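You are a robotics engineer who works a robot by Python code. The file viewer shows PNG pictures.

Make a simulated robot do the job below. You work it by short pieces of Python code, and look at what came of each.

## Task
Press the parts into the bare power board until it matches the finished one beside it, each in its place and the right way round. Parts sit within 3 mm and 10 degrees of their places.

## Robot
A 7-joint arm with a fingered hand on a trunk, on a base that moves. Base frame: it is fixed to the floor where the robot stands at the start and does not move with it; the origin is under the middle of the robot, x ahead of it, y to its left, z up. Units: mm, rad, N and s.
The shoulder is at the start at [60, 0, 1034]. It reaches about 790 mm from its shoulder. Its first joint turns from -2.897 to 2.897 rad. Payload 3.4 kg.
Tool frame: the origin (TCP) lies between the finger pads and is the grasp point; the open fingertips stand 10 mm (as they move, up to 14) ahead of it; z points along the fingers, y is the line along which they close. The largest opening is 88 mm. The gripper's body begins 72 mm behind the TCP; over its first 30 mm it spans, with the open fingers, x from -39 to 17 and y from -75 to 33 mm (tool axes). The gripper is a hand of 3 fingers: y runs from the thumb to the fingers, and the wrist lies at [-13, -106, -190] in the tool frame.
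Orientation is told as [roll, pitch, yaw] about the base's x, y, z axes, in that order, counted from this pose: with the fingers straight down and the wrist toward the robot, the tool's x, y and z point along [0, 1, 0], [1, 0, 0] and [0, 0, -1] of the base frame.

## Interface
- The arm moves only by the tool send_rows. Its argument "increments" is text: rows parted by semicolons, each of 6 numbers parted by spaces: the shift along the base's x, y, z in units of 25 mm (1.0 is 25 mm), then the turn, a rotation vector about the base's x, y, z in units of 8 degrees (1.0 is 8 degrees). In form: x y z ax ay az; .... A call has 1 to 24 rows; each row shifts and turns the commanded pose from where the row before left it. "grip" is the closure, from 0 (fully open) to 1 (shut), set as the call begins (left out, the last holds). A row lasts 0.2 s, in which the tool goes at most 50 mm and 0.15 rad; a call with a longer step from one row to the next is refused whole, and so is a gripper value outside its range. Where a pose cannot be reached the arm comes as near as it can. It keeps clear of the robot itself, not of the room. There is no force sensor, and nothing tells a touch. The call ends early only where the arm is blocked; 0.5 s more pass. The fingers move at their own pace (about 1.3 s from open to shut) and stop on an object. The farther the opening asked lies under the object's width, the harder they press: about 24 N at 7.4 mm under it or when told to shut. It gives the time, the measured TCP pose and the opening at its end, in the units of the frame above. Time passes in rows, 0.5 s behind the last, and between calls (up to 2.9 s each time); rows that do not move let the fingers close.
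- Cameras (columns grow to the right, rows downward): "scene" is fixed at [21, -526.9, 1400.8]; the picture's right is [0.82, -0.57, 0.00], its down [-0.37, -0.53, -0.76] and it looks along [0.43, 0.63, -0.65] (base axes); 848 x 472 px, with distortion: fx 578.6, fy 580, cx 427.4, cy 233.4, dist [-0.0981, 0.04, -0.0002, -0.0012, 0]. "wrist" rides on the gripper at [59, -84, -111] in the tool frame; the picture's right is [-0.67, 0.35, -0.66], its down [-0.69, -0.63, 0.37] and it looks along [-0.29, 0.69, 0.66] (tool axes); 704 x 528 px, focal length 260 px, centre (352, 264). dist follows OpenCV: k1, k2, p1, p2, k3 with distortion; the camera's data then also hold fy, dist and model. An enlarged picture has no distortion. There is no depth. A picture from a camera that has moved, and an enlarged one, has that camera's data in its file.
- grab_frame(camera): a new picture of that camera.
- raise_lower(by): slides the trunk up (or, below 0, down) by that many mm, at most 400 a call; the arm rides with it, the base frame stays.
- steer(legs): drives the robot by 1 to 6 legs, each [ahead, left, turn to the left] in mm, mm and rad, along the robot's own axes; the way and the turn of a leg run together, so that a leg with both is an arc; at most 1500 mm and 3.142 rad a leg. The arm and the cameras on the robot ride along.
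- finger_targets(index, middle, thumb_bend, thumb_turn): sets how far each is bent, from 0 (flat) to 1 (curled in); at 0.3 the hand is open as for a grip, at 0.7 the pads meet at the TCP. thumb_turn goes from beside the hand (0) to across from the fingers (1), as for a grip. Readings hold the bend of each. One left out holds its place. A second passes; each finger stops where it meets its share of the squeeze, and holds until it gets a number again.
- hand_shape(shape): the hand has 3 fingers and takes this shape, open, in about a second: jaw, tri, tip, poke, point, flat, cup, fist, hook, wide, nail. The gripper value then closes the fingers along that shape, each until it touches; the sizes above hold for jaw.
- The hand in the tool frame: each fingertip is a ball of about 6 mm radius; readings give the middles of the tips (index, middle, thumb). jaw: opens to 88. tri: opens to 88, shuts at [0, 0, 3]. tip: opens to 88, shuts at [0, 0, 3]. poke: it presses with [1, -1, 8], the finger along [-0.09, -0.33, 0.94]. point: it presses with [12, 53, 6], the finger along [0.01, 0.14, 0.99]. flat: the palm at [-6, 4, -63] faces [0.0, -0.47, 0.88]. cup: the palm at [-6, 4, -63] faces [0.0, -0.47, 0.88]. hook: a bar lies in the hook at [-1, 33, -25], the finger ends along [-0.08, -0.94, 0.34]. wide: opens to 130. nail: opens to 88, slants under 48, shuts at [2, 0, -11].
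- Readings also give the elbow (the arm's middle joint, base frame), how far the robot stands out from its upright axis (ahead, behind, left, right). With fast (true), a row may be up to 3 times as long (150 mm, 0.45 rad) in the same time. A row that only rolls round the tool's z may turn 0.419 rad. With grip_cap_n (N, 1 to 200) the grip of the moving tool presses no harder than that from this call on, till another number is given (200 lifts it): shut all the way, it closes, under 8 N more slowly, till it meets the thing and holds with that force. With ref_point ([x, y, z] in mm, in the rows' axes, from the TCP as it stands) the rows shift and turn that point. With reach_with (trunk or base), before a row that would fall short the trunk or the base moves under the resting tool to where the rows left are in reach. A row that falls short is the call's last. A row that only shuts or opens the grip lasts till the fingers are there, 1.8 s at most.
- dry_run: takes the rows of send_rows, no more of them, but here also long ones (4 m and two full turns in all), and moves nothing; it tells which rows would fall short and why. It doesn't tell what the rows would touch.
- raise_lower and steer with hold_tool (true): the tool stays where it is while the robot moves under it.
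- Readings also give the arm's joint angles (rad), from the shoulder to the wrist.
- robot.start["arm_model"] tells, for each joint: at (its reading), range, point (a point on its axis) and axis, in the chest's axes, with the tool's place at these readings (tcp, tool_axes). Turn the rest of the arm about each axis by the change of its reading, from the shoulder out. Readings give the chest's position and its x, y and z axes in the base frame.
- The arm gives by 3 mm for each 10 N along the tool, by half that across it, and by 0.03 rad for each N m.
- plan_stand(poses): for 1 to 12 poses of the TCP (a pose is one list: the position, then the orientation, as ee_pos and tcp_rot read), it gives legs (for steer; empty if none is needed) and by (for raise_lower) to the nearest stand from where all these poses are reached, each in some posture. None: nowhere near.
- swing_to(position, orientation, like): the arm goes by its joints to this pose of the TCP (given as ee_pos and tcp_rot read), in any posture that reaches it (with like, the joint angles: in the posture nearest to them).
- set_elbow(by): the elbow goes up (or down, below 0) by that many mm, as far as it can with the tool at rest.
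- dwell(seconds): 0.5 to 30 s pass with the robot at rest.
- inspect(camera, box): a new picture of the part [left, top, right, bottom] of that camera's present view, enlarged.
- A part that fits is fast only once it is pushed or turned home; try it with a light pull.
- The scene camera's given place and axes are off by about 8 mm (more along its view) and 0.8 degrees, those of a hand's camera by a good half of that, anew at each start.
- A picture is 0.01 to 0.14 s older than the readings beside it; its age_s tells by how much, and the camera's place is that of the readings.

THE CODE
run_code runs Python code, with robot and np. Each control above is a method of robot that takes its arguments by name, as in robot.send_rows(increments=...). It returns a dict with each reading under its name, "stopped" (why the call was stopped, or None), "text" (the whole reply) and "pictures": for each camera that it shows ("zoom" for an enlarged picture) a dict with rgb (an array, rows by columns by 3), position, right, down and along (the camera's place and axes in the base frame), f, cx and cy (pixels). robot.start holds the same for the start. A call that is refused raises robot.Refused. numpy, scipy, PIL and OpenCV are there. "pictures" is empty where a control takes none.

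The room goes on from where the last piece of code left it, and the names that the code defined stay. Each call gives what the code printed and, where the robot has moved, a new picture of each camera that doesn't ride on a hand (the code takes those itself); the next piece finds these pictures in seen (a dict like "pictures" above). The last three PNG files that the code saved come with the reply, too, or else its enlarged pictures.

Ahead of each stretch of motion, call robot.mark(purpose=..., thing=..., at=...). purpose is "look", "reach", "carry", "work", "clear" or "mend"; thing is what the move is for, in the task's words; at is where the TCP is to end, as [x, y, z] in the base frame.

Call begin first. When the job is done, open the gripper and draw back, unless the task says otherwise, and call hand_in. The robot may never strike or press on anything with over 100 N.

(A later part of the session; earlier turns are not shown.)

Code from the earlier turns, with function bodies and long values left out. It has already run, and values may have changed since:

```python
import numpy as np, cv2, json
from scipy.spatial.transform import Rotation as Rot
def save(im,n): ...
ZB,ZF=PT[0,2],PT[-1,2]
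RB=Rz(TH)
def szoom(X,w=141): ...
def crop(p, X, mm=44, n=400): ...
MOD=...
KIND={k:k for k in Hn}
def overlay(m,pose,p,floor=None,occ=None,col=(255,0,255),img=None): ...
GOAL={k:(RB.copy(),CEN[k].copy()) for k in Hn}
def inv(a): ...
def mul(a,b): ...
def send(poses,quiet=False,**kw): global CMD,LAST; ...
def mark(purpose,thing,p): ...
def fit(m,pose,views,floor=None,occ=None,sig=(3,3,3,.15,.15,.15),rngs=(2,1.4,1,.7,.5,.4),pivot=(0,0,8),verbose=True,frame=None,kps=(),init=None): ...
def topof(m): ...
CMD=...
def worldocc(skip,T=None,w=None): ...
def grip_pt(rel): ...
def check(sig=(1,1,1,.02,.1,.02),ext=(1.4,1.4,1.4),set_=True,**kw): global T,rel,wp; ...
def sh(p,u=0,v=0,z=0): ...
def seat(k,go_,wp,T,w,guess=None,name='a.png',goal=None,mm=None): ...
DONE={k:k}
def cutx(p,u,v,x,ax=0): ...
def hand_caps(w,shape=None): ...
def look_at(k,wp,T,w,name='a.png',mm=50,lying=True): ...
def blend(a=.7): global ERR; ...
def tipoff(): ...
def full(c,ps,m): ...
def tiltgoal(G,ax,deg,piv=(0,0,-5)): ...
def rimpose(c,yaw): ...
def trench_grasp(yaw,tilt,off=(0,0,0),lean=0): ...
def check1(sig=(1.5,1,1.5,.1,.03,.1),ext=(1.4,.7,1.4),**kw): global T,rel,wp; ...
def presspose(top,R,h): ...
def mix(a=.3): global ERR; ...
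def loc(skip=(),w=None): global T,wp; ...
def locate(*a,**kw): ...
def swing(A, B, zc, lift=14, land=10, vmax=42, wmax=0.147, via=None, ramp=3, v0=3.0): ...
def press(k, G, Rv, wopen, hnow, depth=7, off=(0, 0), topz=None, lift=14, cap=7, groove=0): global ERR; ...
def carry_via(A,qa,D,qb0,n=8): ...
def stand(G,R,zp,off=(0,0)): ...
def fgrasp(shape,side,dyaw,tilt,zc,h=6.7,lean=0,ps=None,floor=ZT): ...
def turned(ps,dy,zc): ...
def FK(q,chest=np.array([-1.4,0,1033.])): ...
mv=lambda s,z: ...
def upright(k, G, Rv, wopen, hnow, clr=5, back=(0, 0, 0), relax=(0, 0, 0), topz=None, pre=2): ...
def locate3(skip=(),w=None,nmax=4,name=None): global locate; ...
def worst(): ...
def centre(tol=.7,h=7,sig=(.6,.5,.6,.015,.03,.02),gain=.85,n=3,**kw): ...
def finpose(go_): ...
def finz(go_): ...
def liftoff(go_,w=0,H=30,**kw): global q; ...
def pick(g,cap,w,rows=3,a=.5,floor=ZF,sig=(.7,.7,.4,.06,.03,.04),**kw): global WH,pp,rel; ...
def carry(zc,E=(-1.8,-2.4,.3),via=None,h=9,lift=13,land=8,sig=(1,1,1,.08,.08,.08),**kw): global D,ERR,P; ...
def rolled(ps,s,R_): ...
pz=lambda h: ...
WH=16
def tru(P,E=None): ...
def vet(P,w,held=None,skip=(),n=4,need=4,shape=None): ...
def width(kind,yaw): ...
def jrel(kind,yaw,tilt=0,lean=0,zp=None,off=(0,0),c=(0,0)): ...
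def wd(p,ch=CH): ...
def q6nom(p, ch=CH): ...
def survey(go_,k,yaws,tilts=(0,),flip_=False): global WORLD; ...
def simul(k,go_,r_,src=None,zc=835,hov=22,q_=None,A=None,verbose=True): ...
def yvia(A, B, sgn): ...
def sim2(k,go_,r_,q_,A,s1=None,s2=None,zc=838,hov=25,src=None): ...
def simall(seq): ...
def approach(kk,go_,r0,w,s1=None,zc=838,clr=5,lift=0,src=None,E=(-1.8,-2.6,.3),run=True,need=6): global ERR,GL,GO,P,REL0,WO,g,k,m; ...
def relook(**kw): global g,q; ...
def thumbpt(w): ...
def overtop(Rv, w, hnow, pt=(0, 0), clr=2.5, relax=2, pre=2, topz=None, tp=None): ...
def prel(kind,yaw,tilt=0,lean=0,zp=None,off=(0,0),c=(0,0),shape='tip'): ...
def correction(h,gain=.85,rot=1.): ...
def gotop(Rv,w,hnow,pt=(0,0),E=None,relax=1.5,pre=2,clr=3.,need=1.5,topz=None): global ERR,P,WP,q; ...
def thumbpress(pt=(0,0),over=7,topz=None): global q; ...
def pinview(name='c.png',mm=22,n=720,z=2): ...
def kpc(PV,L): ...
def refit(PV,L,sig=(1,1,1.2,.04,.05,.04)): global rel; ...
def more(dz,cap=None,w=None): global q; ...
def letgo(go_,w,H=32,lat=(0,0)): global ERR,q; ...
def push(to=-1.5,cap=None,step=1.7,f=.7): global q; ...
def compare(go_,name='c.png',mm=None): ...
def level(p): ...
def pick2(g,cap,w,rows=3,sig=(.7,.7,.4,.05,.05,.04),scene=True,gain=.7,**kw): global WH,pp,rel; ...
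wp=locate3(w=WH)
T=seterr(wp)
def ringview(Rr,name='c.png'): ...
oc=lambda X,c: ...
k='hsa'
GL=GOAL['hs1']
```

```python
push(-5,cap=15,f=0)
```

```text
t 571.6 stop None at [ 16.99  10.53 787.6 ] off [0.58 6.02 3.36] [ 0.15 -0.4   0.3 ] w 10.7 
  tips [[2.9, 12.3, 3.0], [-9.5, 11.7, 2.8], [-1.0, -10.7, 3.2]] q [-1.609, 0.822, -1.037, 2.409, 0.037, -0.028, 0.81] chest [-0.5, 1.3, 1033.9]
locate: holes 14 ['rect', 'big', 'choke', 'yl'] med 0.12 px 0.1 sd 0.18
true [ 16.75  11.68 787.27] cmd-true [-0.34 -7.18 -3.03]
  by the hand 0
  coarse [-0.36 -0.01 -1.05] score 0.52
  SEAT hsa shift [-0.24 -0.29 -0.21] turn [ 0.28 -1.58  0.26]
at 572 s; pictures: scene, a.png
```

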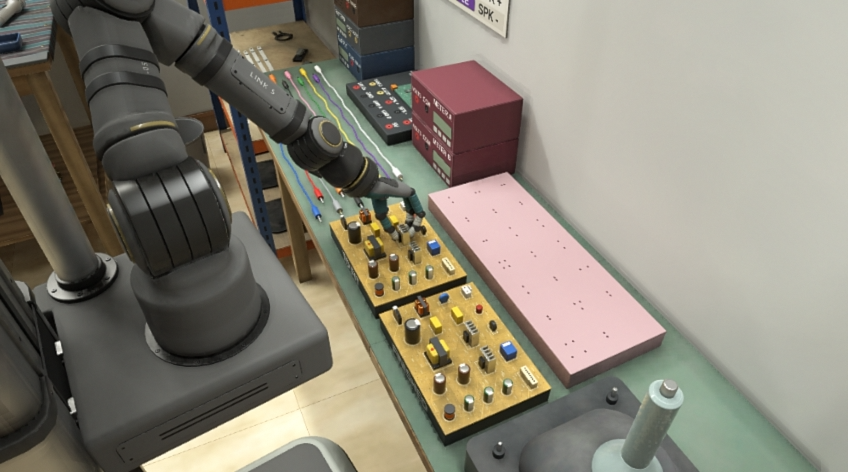

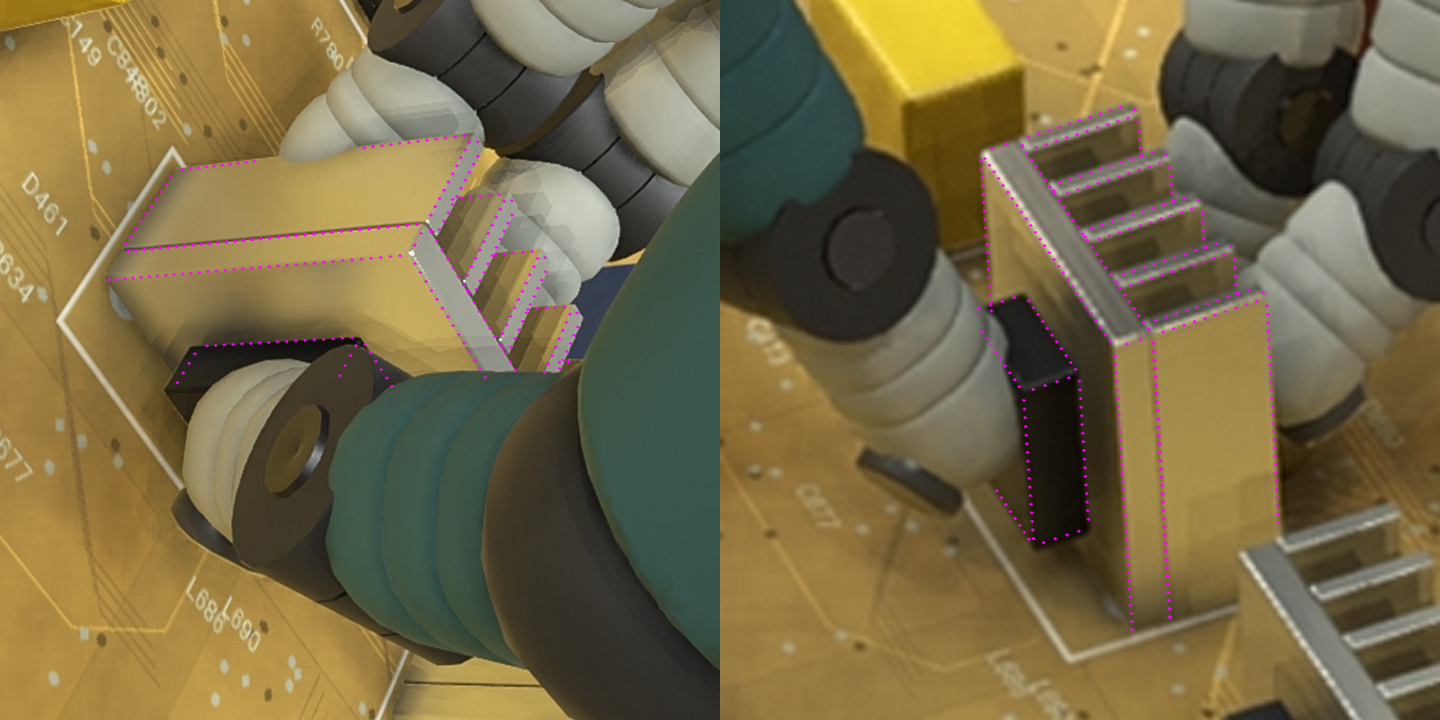

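```python
print(finz('hs1'))
A=CMD;send([sh(A,.4,.1,-1),sh(A,.8,.2,-2)],quiet=True);loc([k]);q=seat(k,None,wp,T,WH,goal=GL,guess=GL,name='a.png')
if q[1][2]-GL[1][2]<.1: ok=letgo('hs1',25,H=34);compare('hs1')
```

```text
-0.33
locate: holes 14 ['rect', 'big', 'choke', 'yl'] med 0.13 px 0.1 sd 0.17
true [ 17.48  11.76 785.68] cmd-true [-0.28 -7.05 -3.44]
  coarse [-0.01 -0.01 -0.7 ] score 0.58
  SEAT hsa shift [-0.17 -0.25 -0.24] turn [ 0.31 -0.06  0.26]
[('hsa', (2.9, 'f', 0)), ('board', (4.9, 'f', 0)), ('trafo', (7.1, 'f', 0)), ('ntc', (10.1, 'f', 0))]
locate: holes 19 ['rect', 'big', 'choke', 'yl'] med 0.13 px 0.1 sd 0.13
true [ 18.02  10.71 819.59] cmd-true [-0.81 -6.   -0.11]
  coarse [-0.01 -0.01 -0.35] score 0.58
  SEAT hsa shift [-0.2  -0.21 -0.2 ] turn [0.39 0.33 0.52]
  finished board reads -0.33 seated
at 576 s; pictures: scene, a.png, b.png, c.png
```

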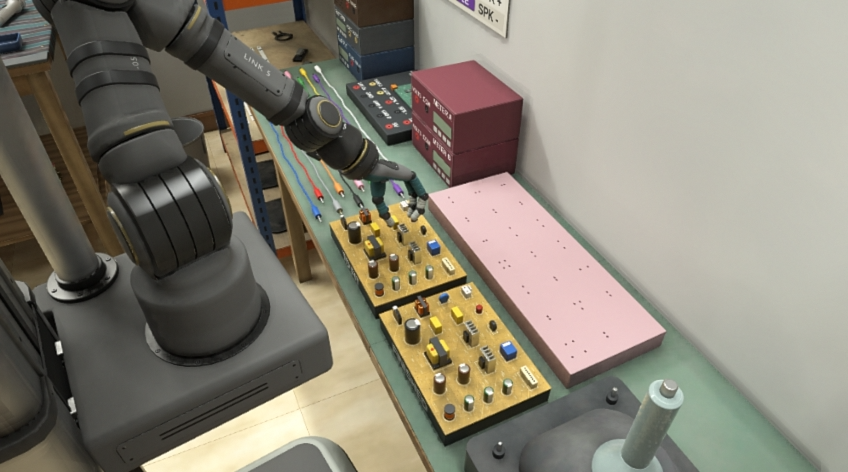

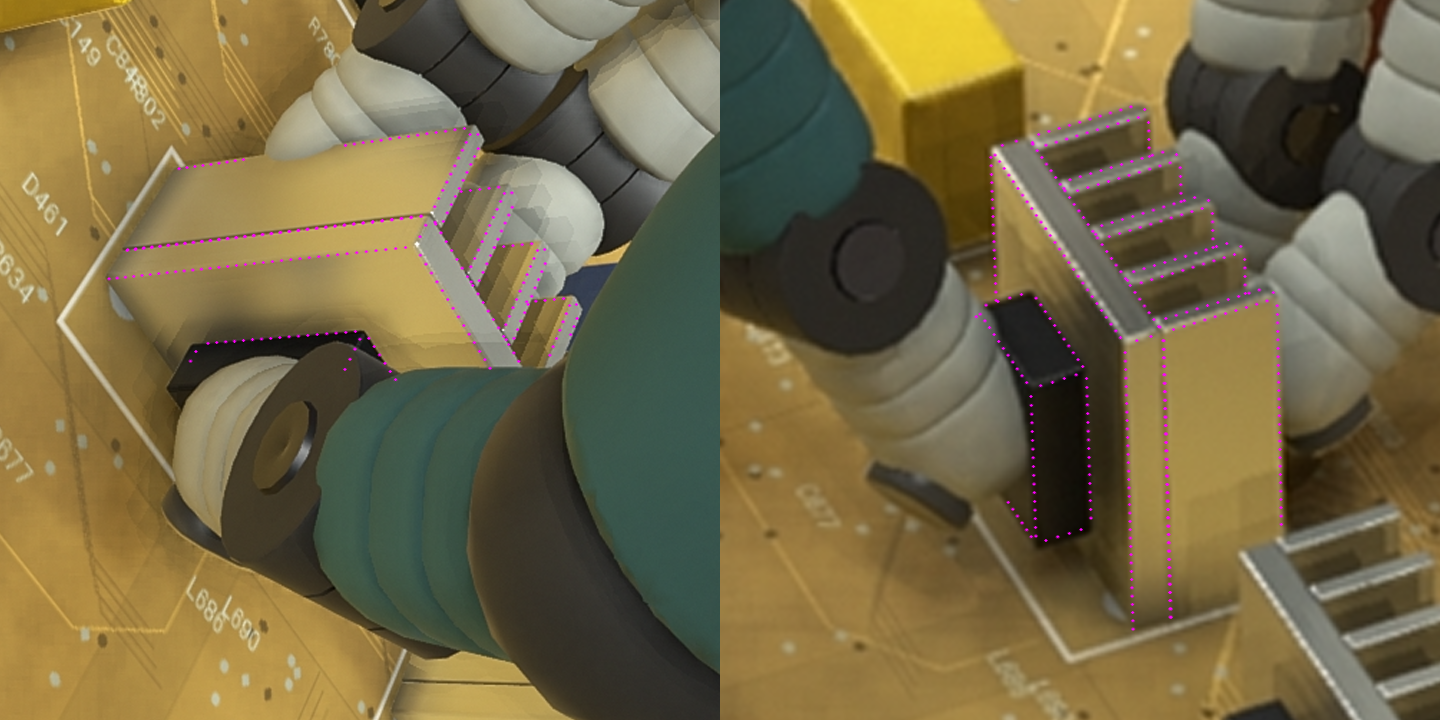

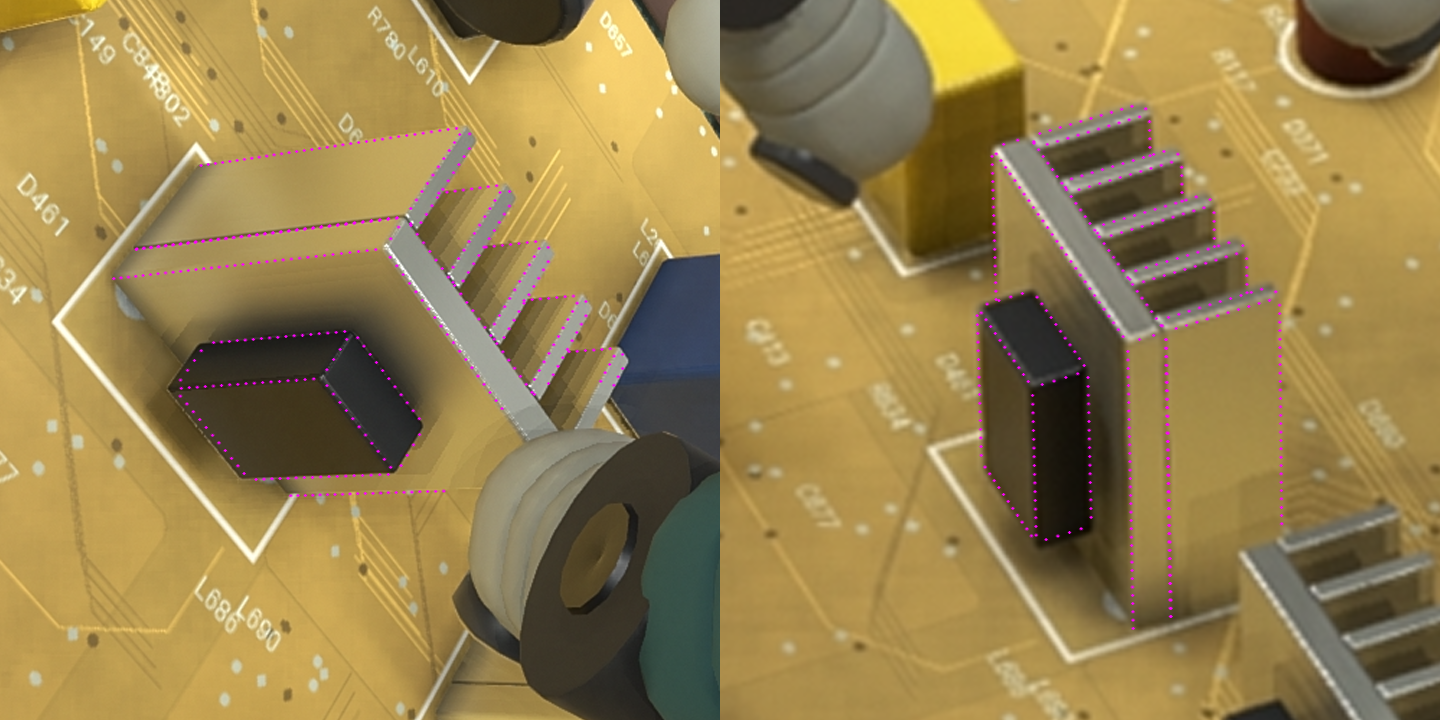

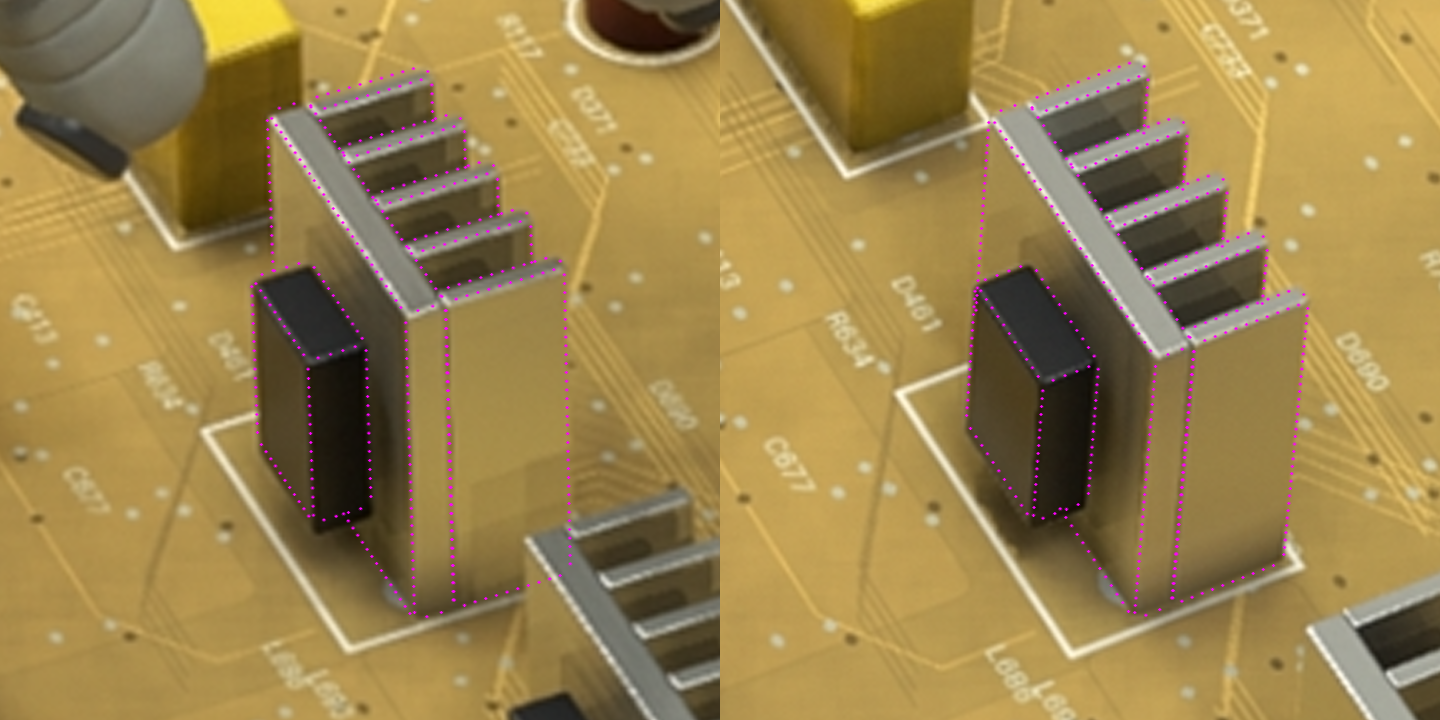

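```python
print(len(DONE),DONE)
A=CMD;B=sh(A,70,10,110);s=np.array([.06,.16,.3,.47,.65,.8,.92,1]);P=[sh(A,70*t**1.5,10*t,110*t) for t in s]
ok=vet(P,88,need=10);print(ok)
```

```text
20 {'ind': 'ind', 'ntc': 'ntc', 'y1': 'yl', 'g3': 'gl', 'fuse': 'fuse', 'bcon': 'bcon', 'bdisc': 'bdisc', 'wcon': 'wcon', 'br1': 'brl', 'rect': 'rect', 'g1': 'gb', 'g2': 'ga', 'y2': 'ya', 'relay': 'relay', 'choke': 'choke', 'trafo': 'trafo', 'big': 'big', 'hs2': 'hsb', 'br2': 'bra', 'hs1': 'hsa'}
  clear [('trafo', (17.2, 'f', 0)), ('big', (30.8, 'f', 0)), ('ntc', (32.9, 'f', 0)), ('yl', (40.3, 'f', 0))]
   end [-1.67  0.47 -1.39  2.15 -0.15  0.38  0.56] margins [1.08 1.36 1.16 0.12 2.71 1.62 2.26] err 0.0 maxstep 0.06
  rows 8 max step 24.4 0.0 ok
True
at 576 s; pictures: scene
```

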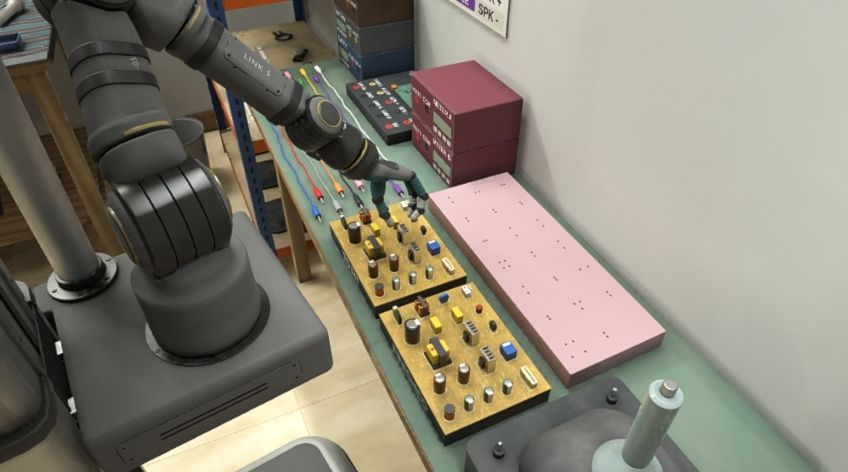

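```python
mark('clear','power board',P[-1]);send(P,grip=0)
za=robot.inspect(camera='scene',box=[325,190,475,320])['pictures']['zoom'];zb=robot.inspect(camera='scene',box=[375,275,560,450])['pictures']['zoom']
print(za['rgb'].shape,zb['rgb'].shape)
wf=robot.grab_frame(camera='wrist')['pictures']['wrist']
save(cv2.resize(za['rgb'],None,fx=1.6,fy=1.6,interpolation=cv2.INTER_CUBIC),'a.png');save(cv2.resize(zb['rgb'],None,fx=1.9,fy=1.9,interpolation=cv2.INTER_CUBIC),'b.png');save(cv2.resize(wf['rgb'],None,fx=2,fy=2,interpolation=cv2.INTER_CUBIC),'c.png')
```

```text
t 578.1 stop None at [ 87.77  19.36 929.2 ] off [ 0.56  4.65 -0.28] [ 0.03 -0.3   0.07] w 86.1 
  tips [[6.9, 49.7, 1.7], [-9.0, 50.2, 3.3], [0.3, -49.7, 1.0]] q [-1.66, 0.483, -1.375, 2.142, -0.134, 0.386, 0.552] chest [0.0, 1.2, 1033.8]
(475, 848, 3) (475, 848, 3)
at 578 s; pictures: scene, a.png, b.png, c.png
```

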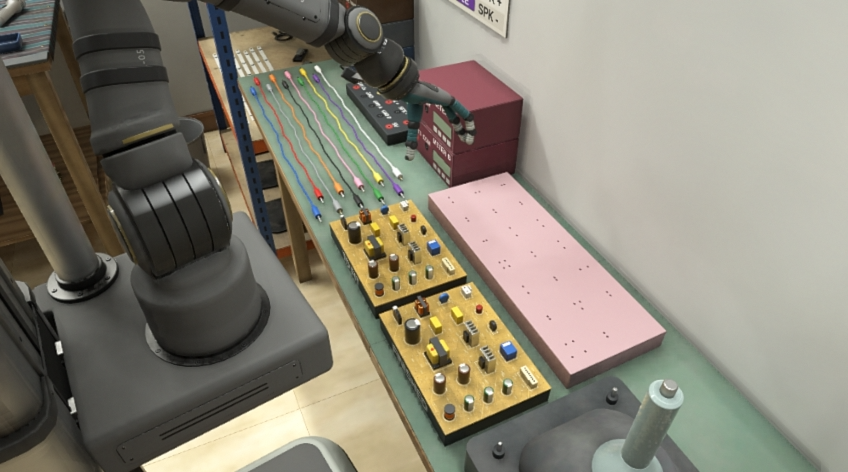

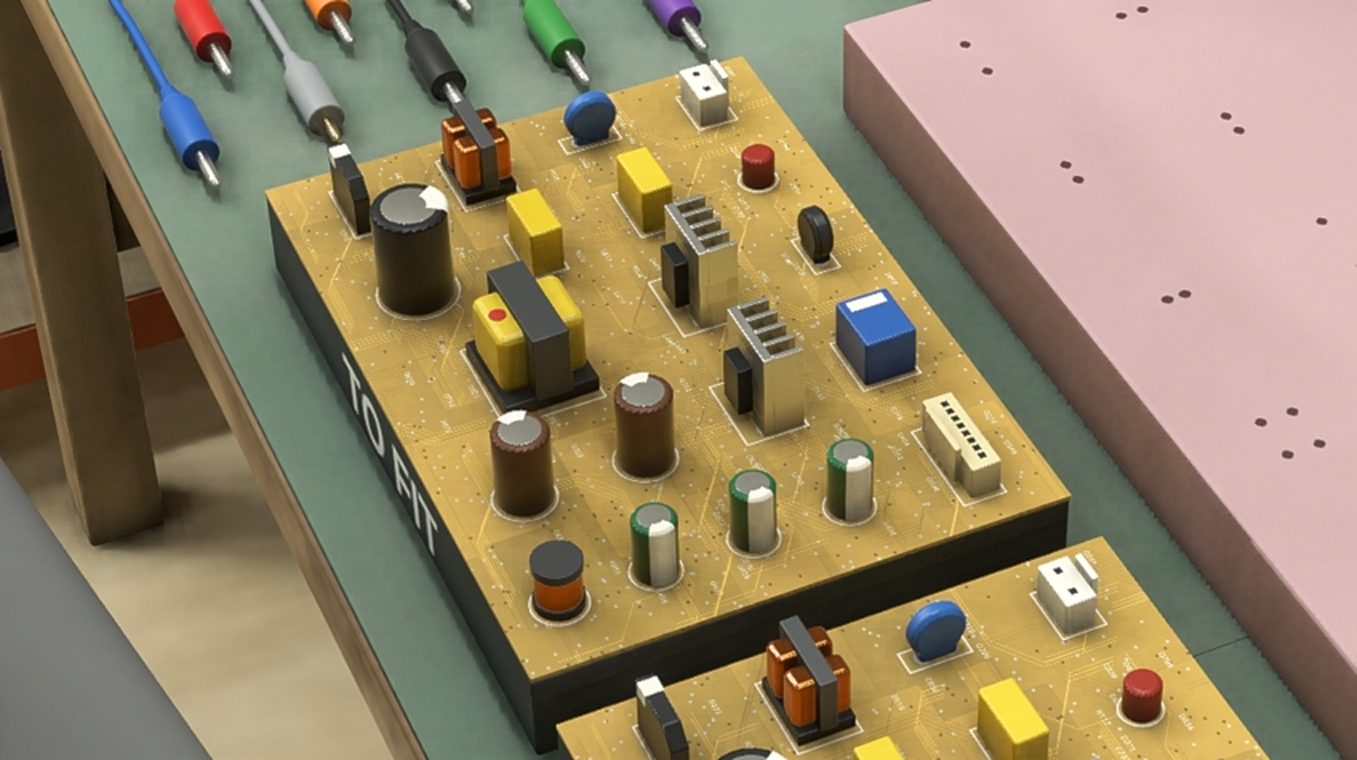

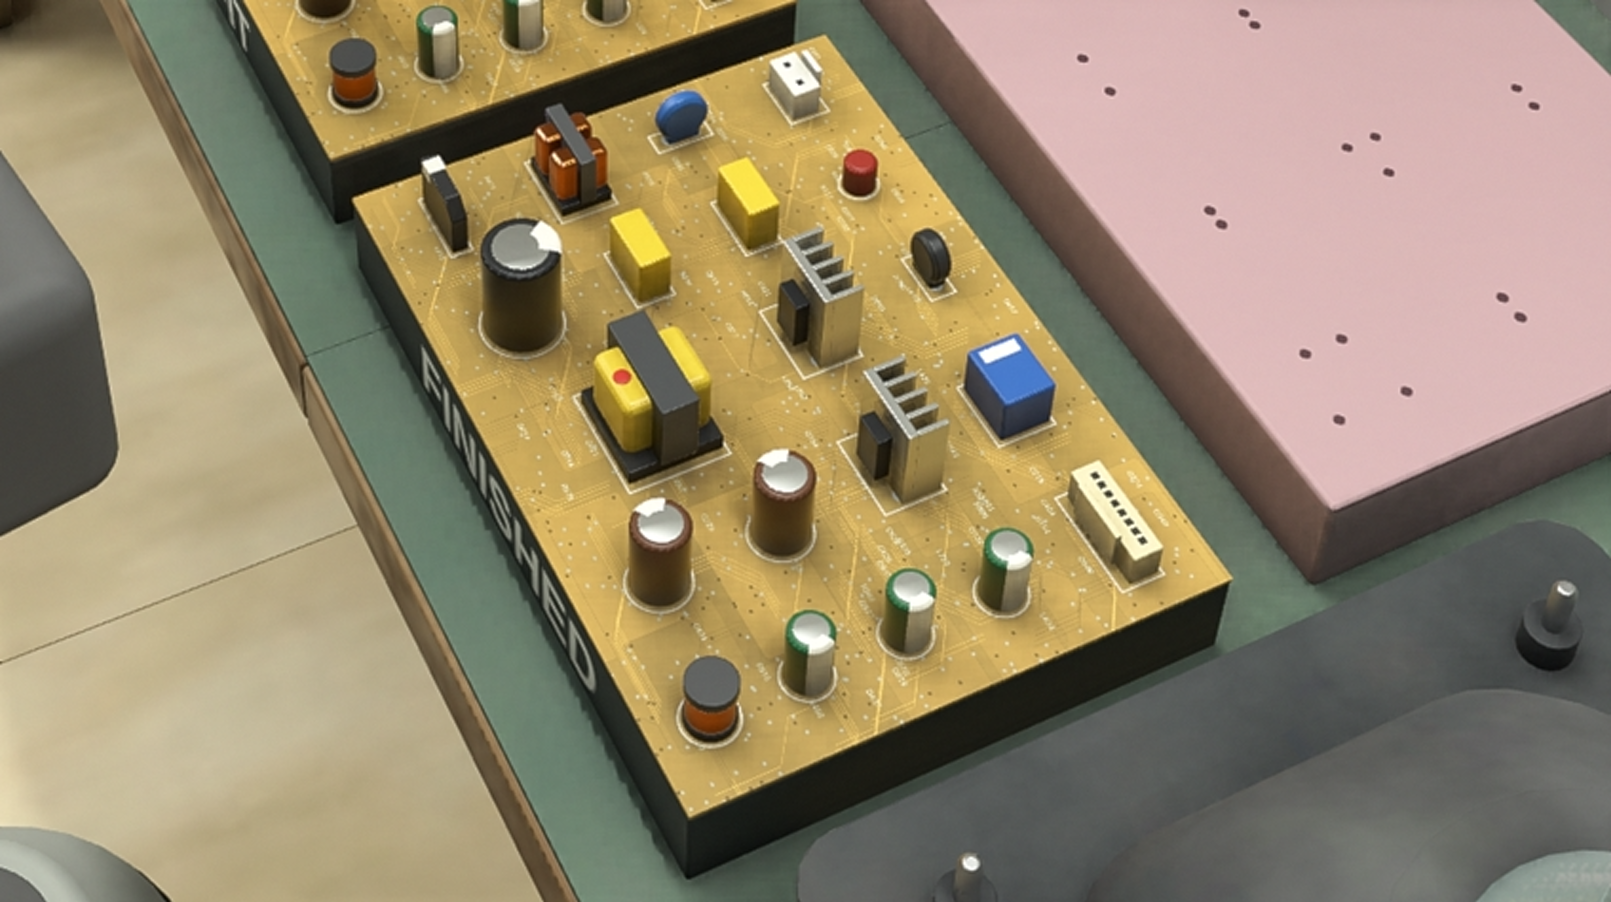

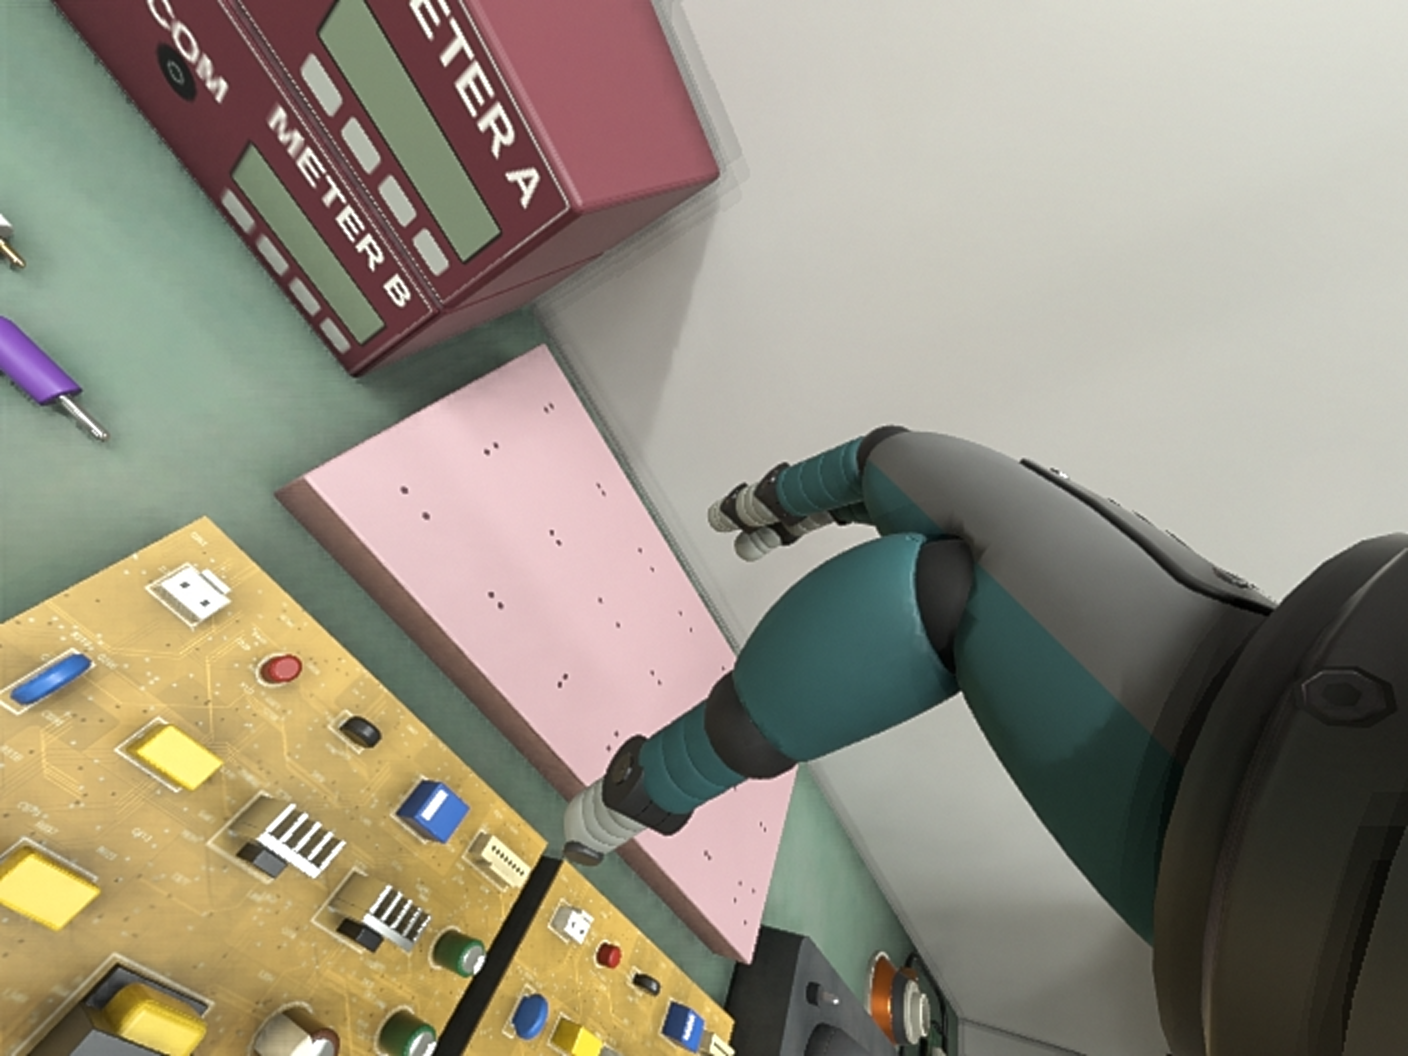

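```python
TILES=[]
for go_,kk in DONE.items():
    m_=MOD[KIND[kk]];row=[];out=[]
    for Gx,own in((GOAL[go_],1),(finpose(go_),0)):
        X=Gx[1]+[0,0,topof(m_)/2];mm=max(topof(m_)+14,28)+(14 if go_=='trafo' else 0)+(6 if go_ in('bcon','choke','relay','rect') else 0);c=crop(szoom(X),X,mm,720)
        oc=worldocc([kk]) if own else None
        q_=fit(m_,Gx,[c],floor=ZB,occ=oc,sig=(.12,.12,2,.04,.04,.04),rngs=(1,.7,.5,.4,.3),frame=RB,pivot=(0,0,-1),verbose=False);d=mul(inv(Gx),q_)
        out.append((d[1].round(2).tolist(),np.degrees(Rot.from_matrix(d[0]).as_rotvec()).round(1).tolist()))
        row.append(cv2.resize(overlay(m_,Gx,c,ZB,None),(440,440),interpolation=cv2.INTER_AREA))
    t=np.hstack(row).copy();cv2.putText(t,go_,(6,26),0,.9,(255,255,255),2);TILES.append(t)
    print(go_.ljust(6),'mine',out[0],' twin',out[1])
def sheet(i0,name): save(np.vstack([np.hstack(TILES[i:i+2]) for i in range(i0,min(i0+6,20),2)]),name)
sheet(0,'a.png');sheet(6,'b.png');sheet(12,'c.png')
```

```text
ind    mine ([-0.05, -0.0, 0.65], [1.2, -0.9, 0.0])  twin ([-0.01, 0.0, 0.38], [0.7, -0.5, 0.0])
ntc    mine ([0.01, -0.01, -0.18], [0.2, -0.1, -0.7])  twin ([-0.0, -0.0, -0.08], [0.1, -0.1, -0.5])
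y1     mine ([0.02, -0.01, -0.67], [-0.2, 0.1, -0.6])  twin ([-0.0, 0.01, -0.15], [-0.7, -0.4, -1.7])
g3     mine ([0.01, -0.03, -0.24], [1.4, -0.3, -0.4])  twin ([0.01, -0.01, -0.52], [-0.1, 0.0, -0.4])
fuse   mine ([0.01, -0.01, -0.04], [0.2, 0.1, 0.0])  twin ([-0.01, 0.01, -0.2], [-0.0, -0.3, 0.0])
bcon   mine ([-0.07, 0.03, 0.25], [-0.1, -1.5, 0.0])  twin ([-0.0, -0.01, -0.08], [-0.1, -1.1, -0.1])
bdisc  mine ([0.06, -0.01, -0.08], [-0.3, 1.6, 0.8])  twin ([0.01, 0.01, -0.41], [-0.8, 0.4, 1.0])
wcon   mine ([-0.02, -0.01, -0.11], [0.5, -1.1, -0.1])  twin ([0.01, -0.02, 0.03], [0.4, -1.1, -0.5])
br1    mine ([-0.0, -0.02, 0.16], [1.2, -0.4, -0.3])  twin ([-0.02, 0.02, -0.51], [-0.5, -0.0, -0.5])
rect   mine ([-0.0, 0.01, -1.1], [-0.7, 0.2, -0.4])  twin ([-0.02, 0.03, 0.11], [-1.1, -0.3, -0.6])
g1     mine ([0.02, -0.02, -0.47], [0.7, -0.0, 0.0])  twin ([-0.0, 0.0, -0.53], [-0.1, -0.1, -0.3])
g2     mine ([-0.05, 0.01, -0.12], [0.6, -0.5, -0.3])  twin ([-0.0, -0.0, -0.54], [-0.1, -0.0, -0.2])
y2     mine ([0.06, -0.02, -0.41], [0.1, -0.1, -1.2])  twin ([0.0, -0.0, -0.02], [-0.1, -0.6, -1.7])
relay  mine ([0.05, -0.01, -0.15], [-0.6, -0.3, -1.7])  twin ([-0.01, -0.0, 0.19], [0.2, -1.2, -1.4])
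choke  mine ([0.02, -0.02, 0.35], [0.3, -1.3, -0.1])  twin ([0.01, -0.01, 0.35], [-0.2, -1.3, -0.2])
trafo  mine ([0.01, -0.0, 0.52], [0.8, -0.7, 1.1])  twin ([-0.06, 0.03, 0.84], [1.1, -0.8, 0.1])
big    mine ([-0.08, 0.01, 0.43], [0.8, -0.9, -0.7])  twin ([-0.04, 0.05, -1.11], [-1.3, 0.5, 0.1])
hs2    mine ([0.0, 0.01, -0.85], [-0.9, 0.3, -0.6])  twin ([-0.04, 0.05, -0.96], [-1.3, 0.6, -0.8])
br2    mine ([-0.01, -0.02, 0.06], [1.4, -0.4, -0.6])  twin ([-0.01, 0.02, -0.62], [-0.7, 0.2, -0.6])
hs1    mine ([-0.01, 0.01, -0.74], [-0.5, 0.4, -0.1])  twin ([-0.09, 0.07, -0.7], [-0.8, 0.6, -0.4])
at 578 s; pictures: a.png, b.png, c.png
```

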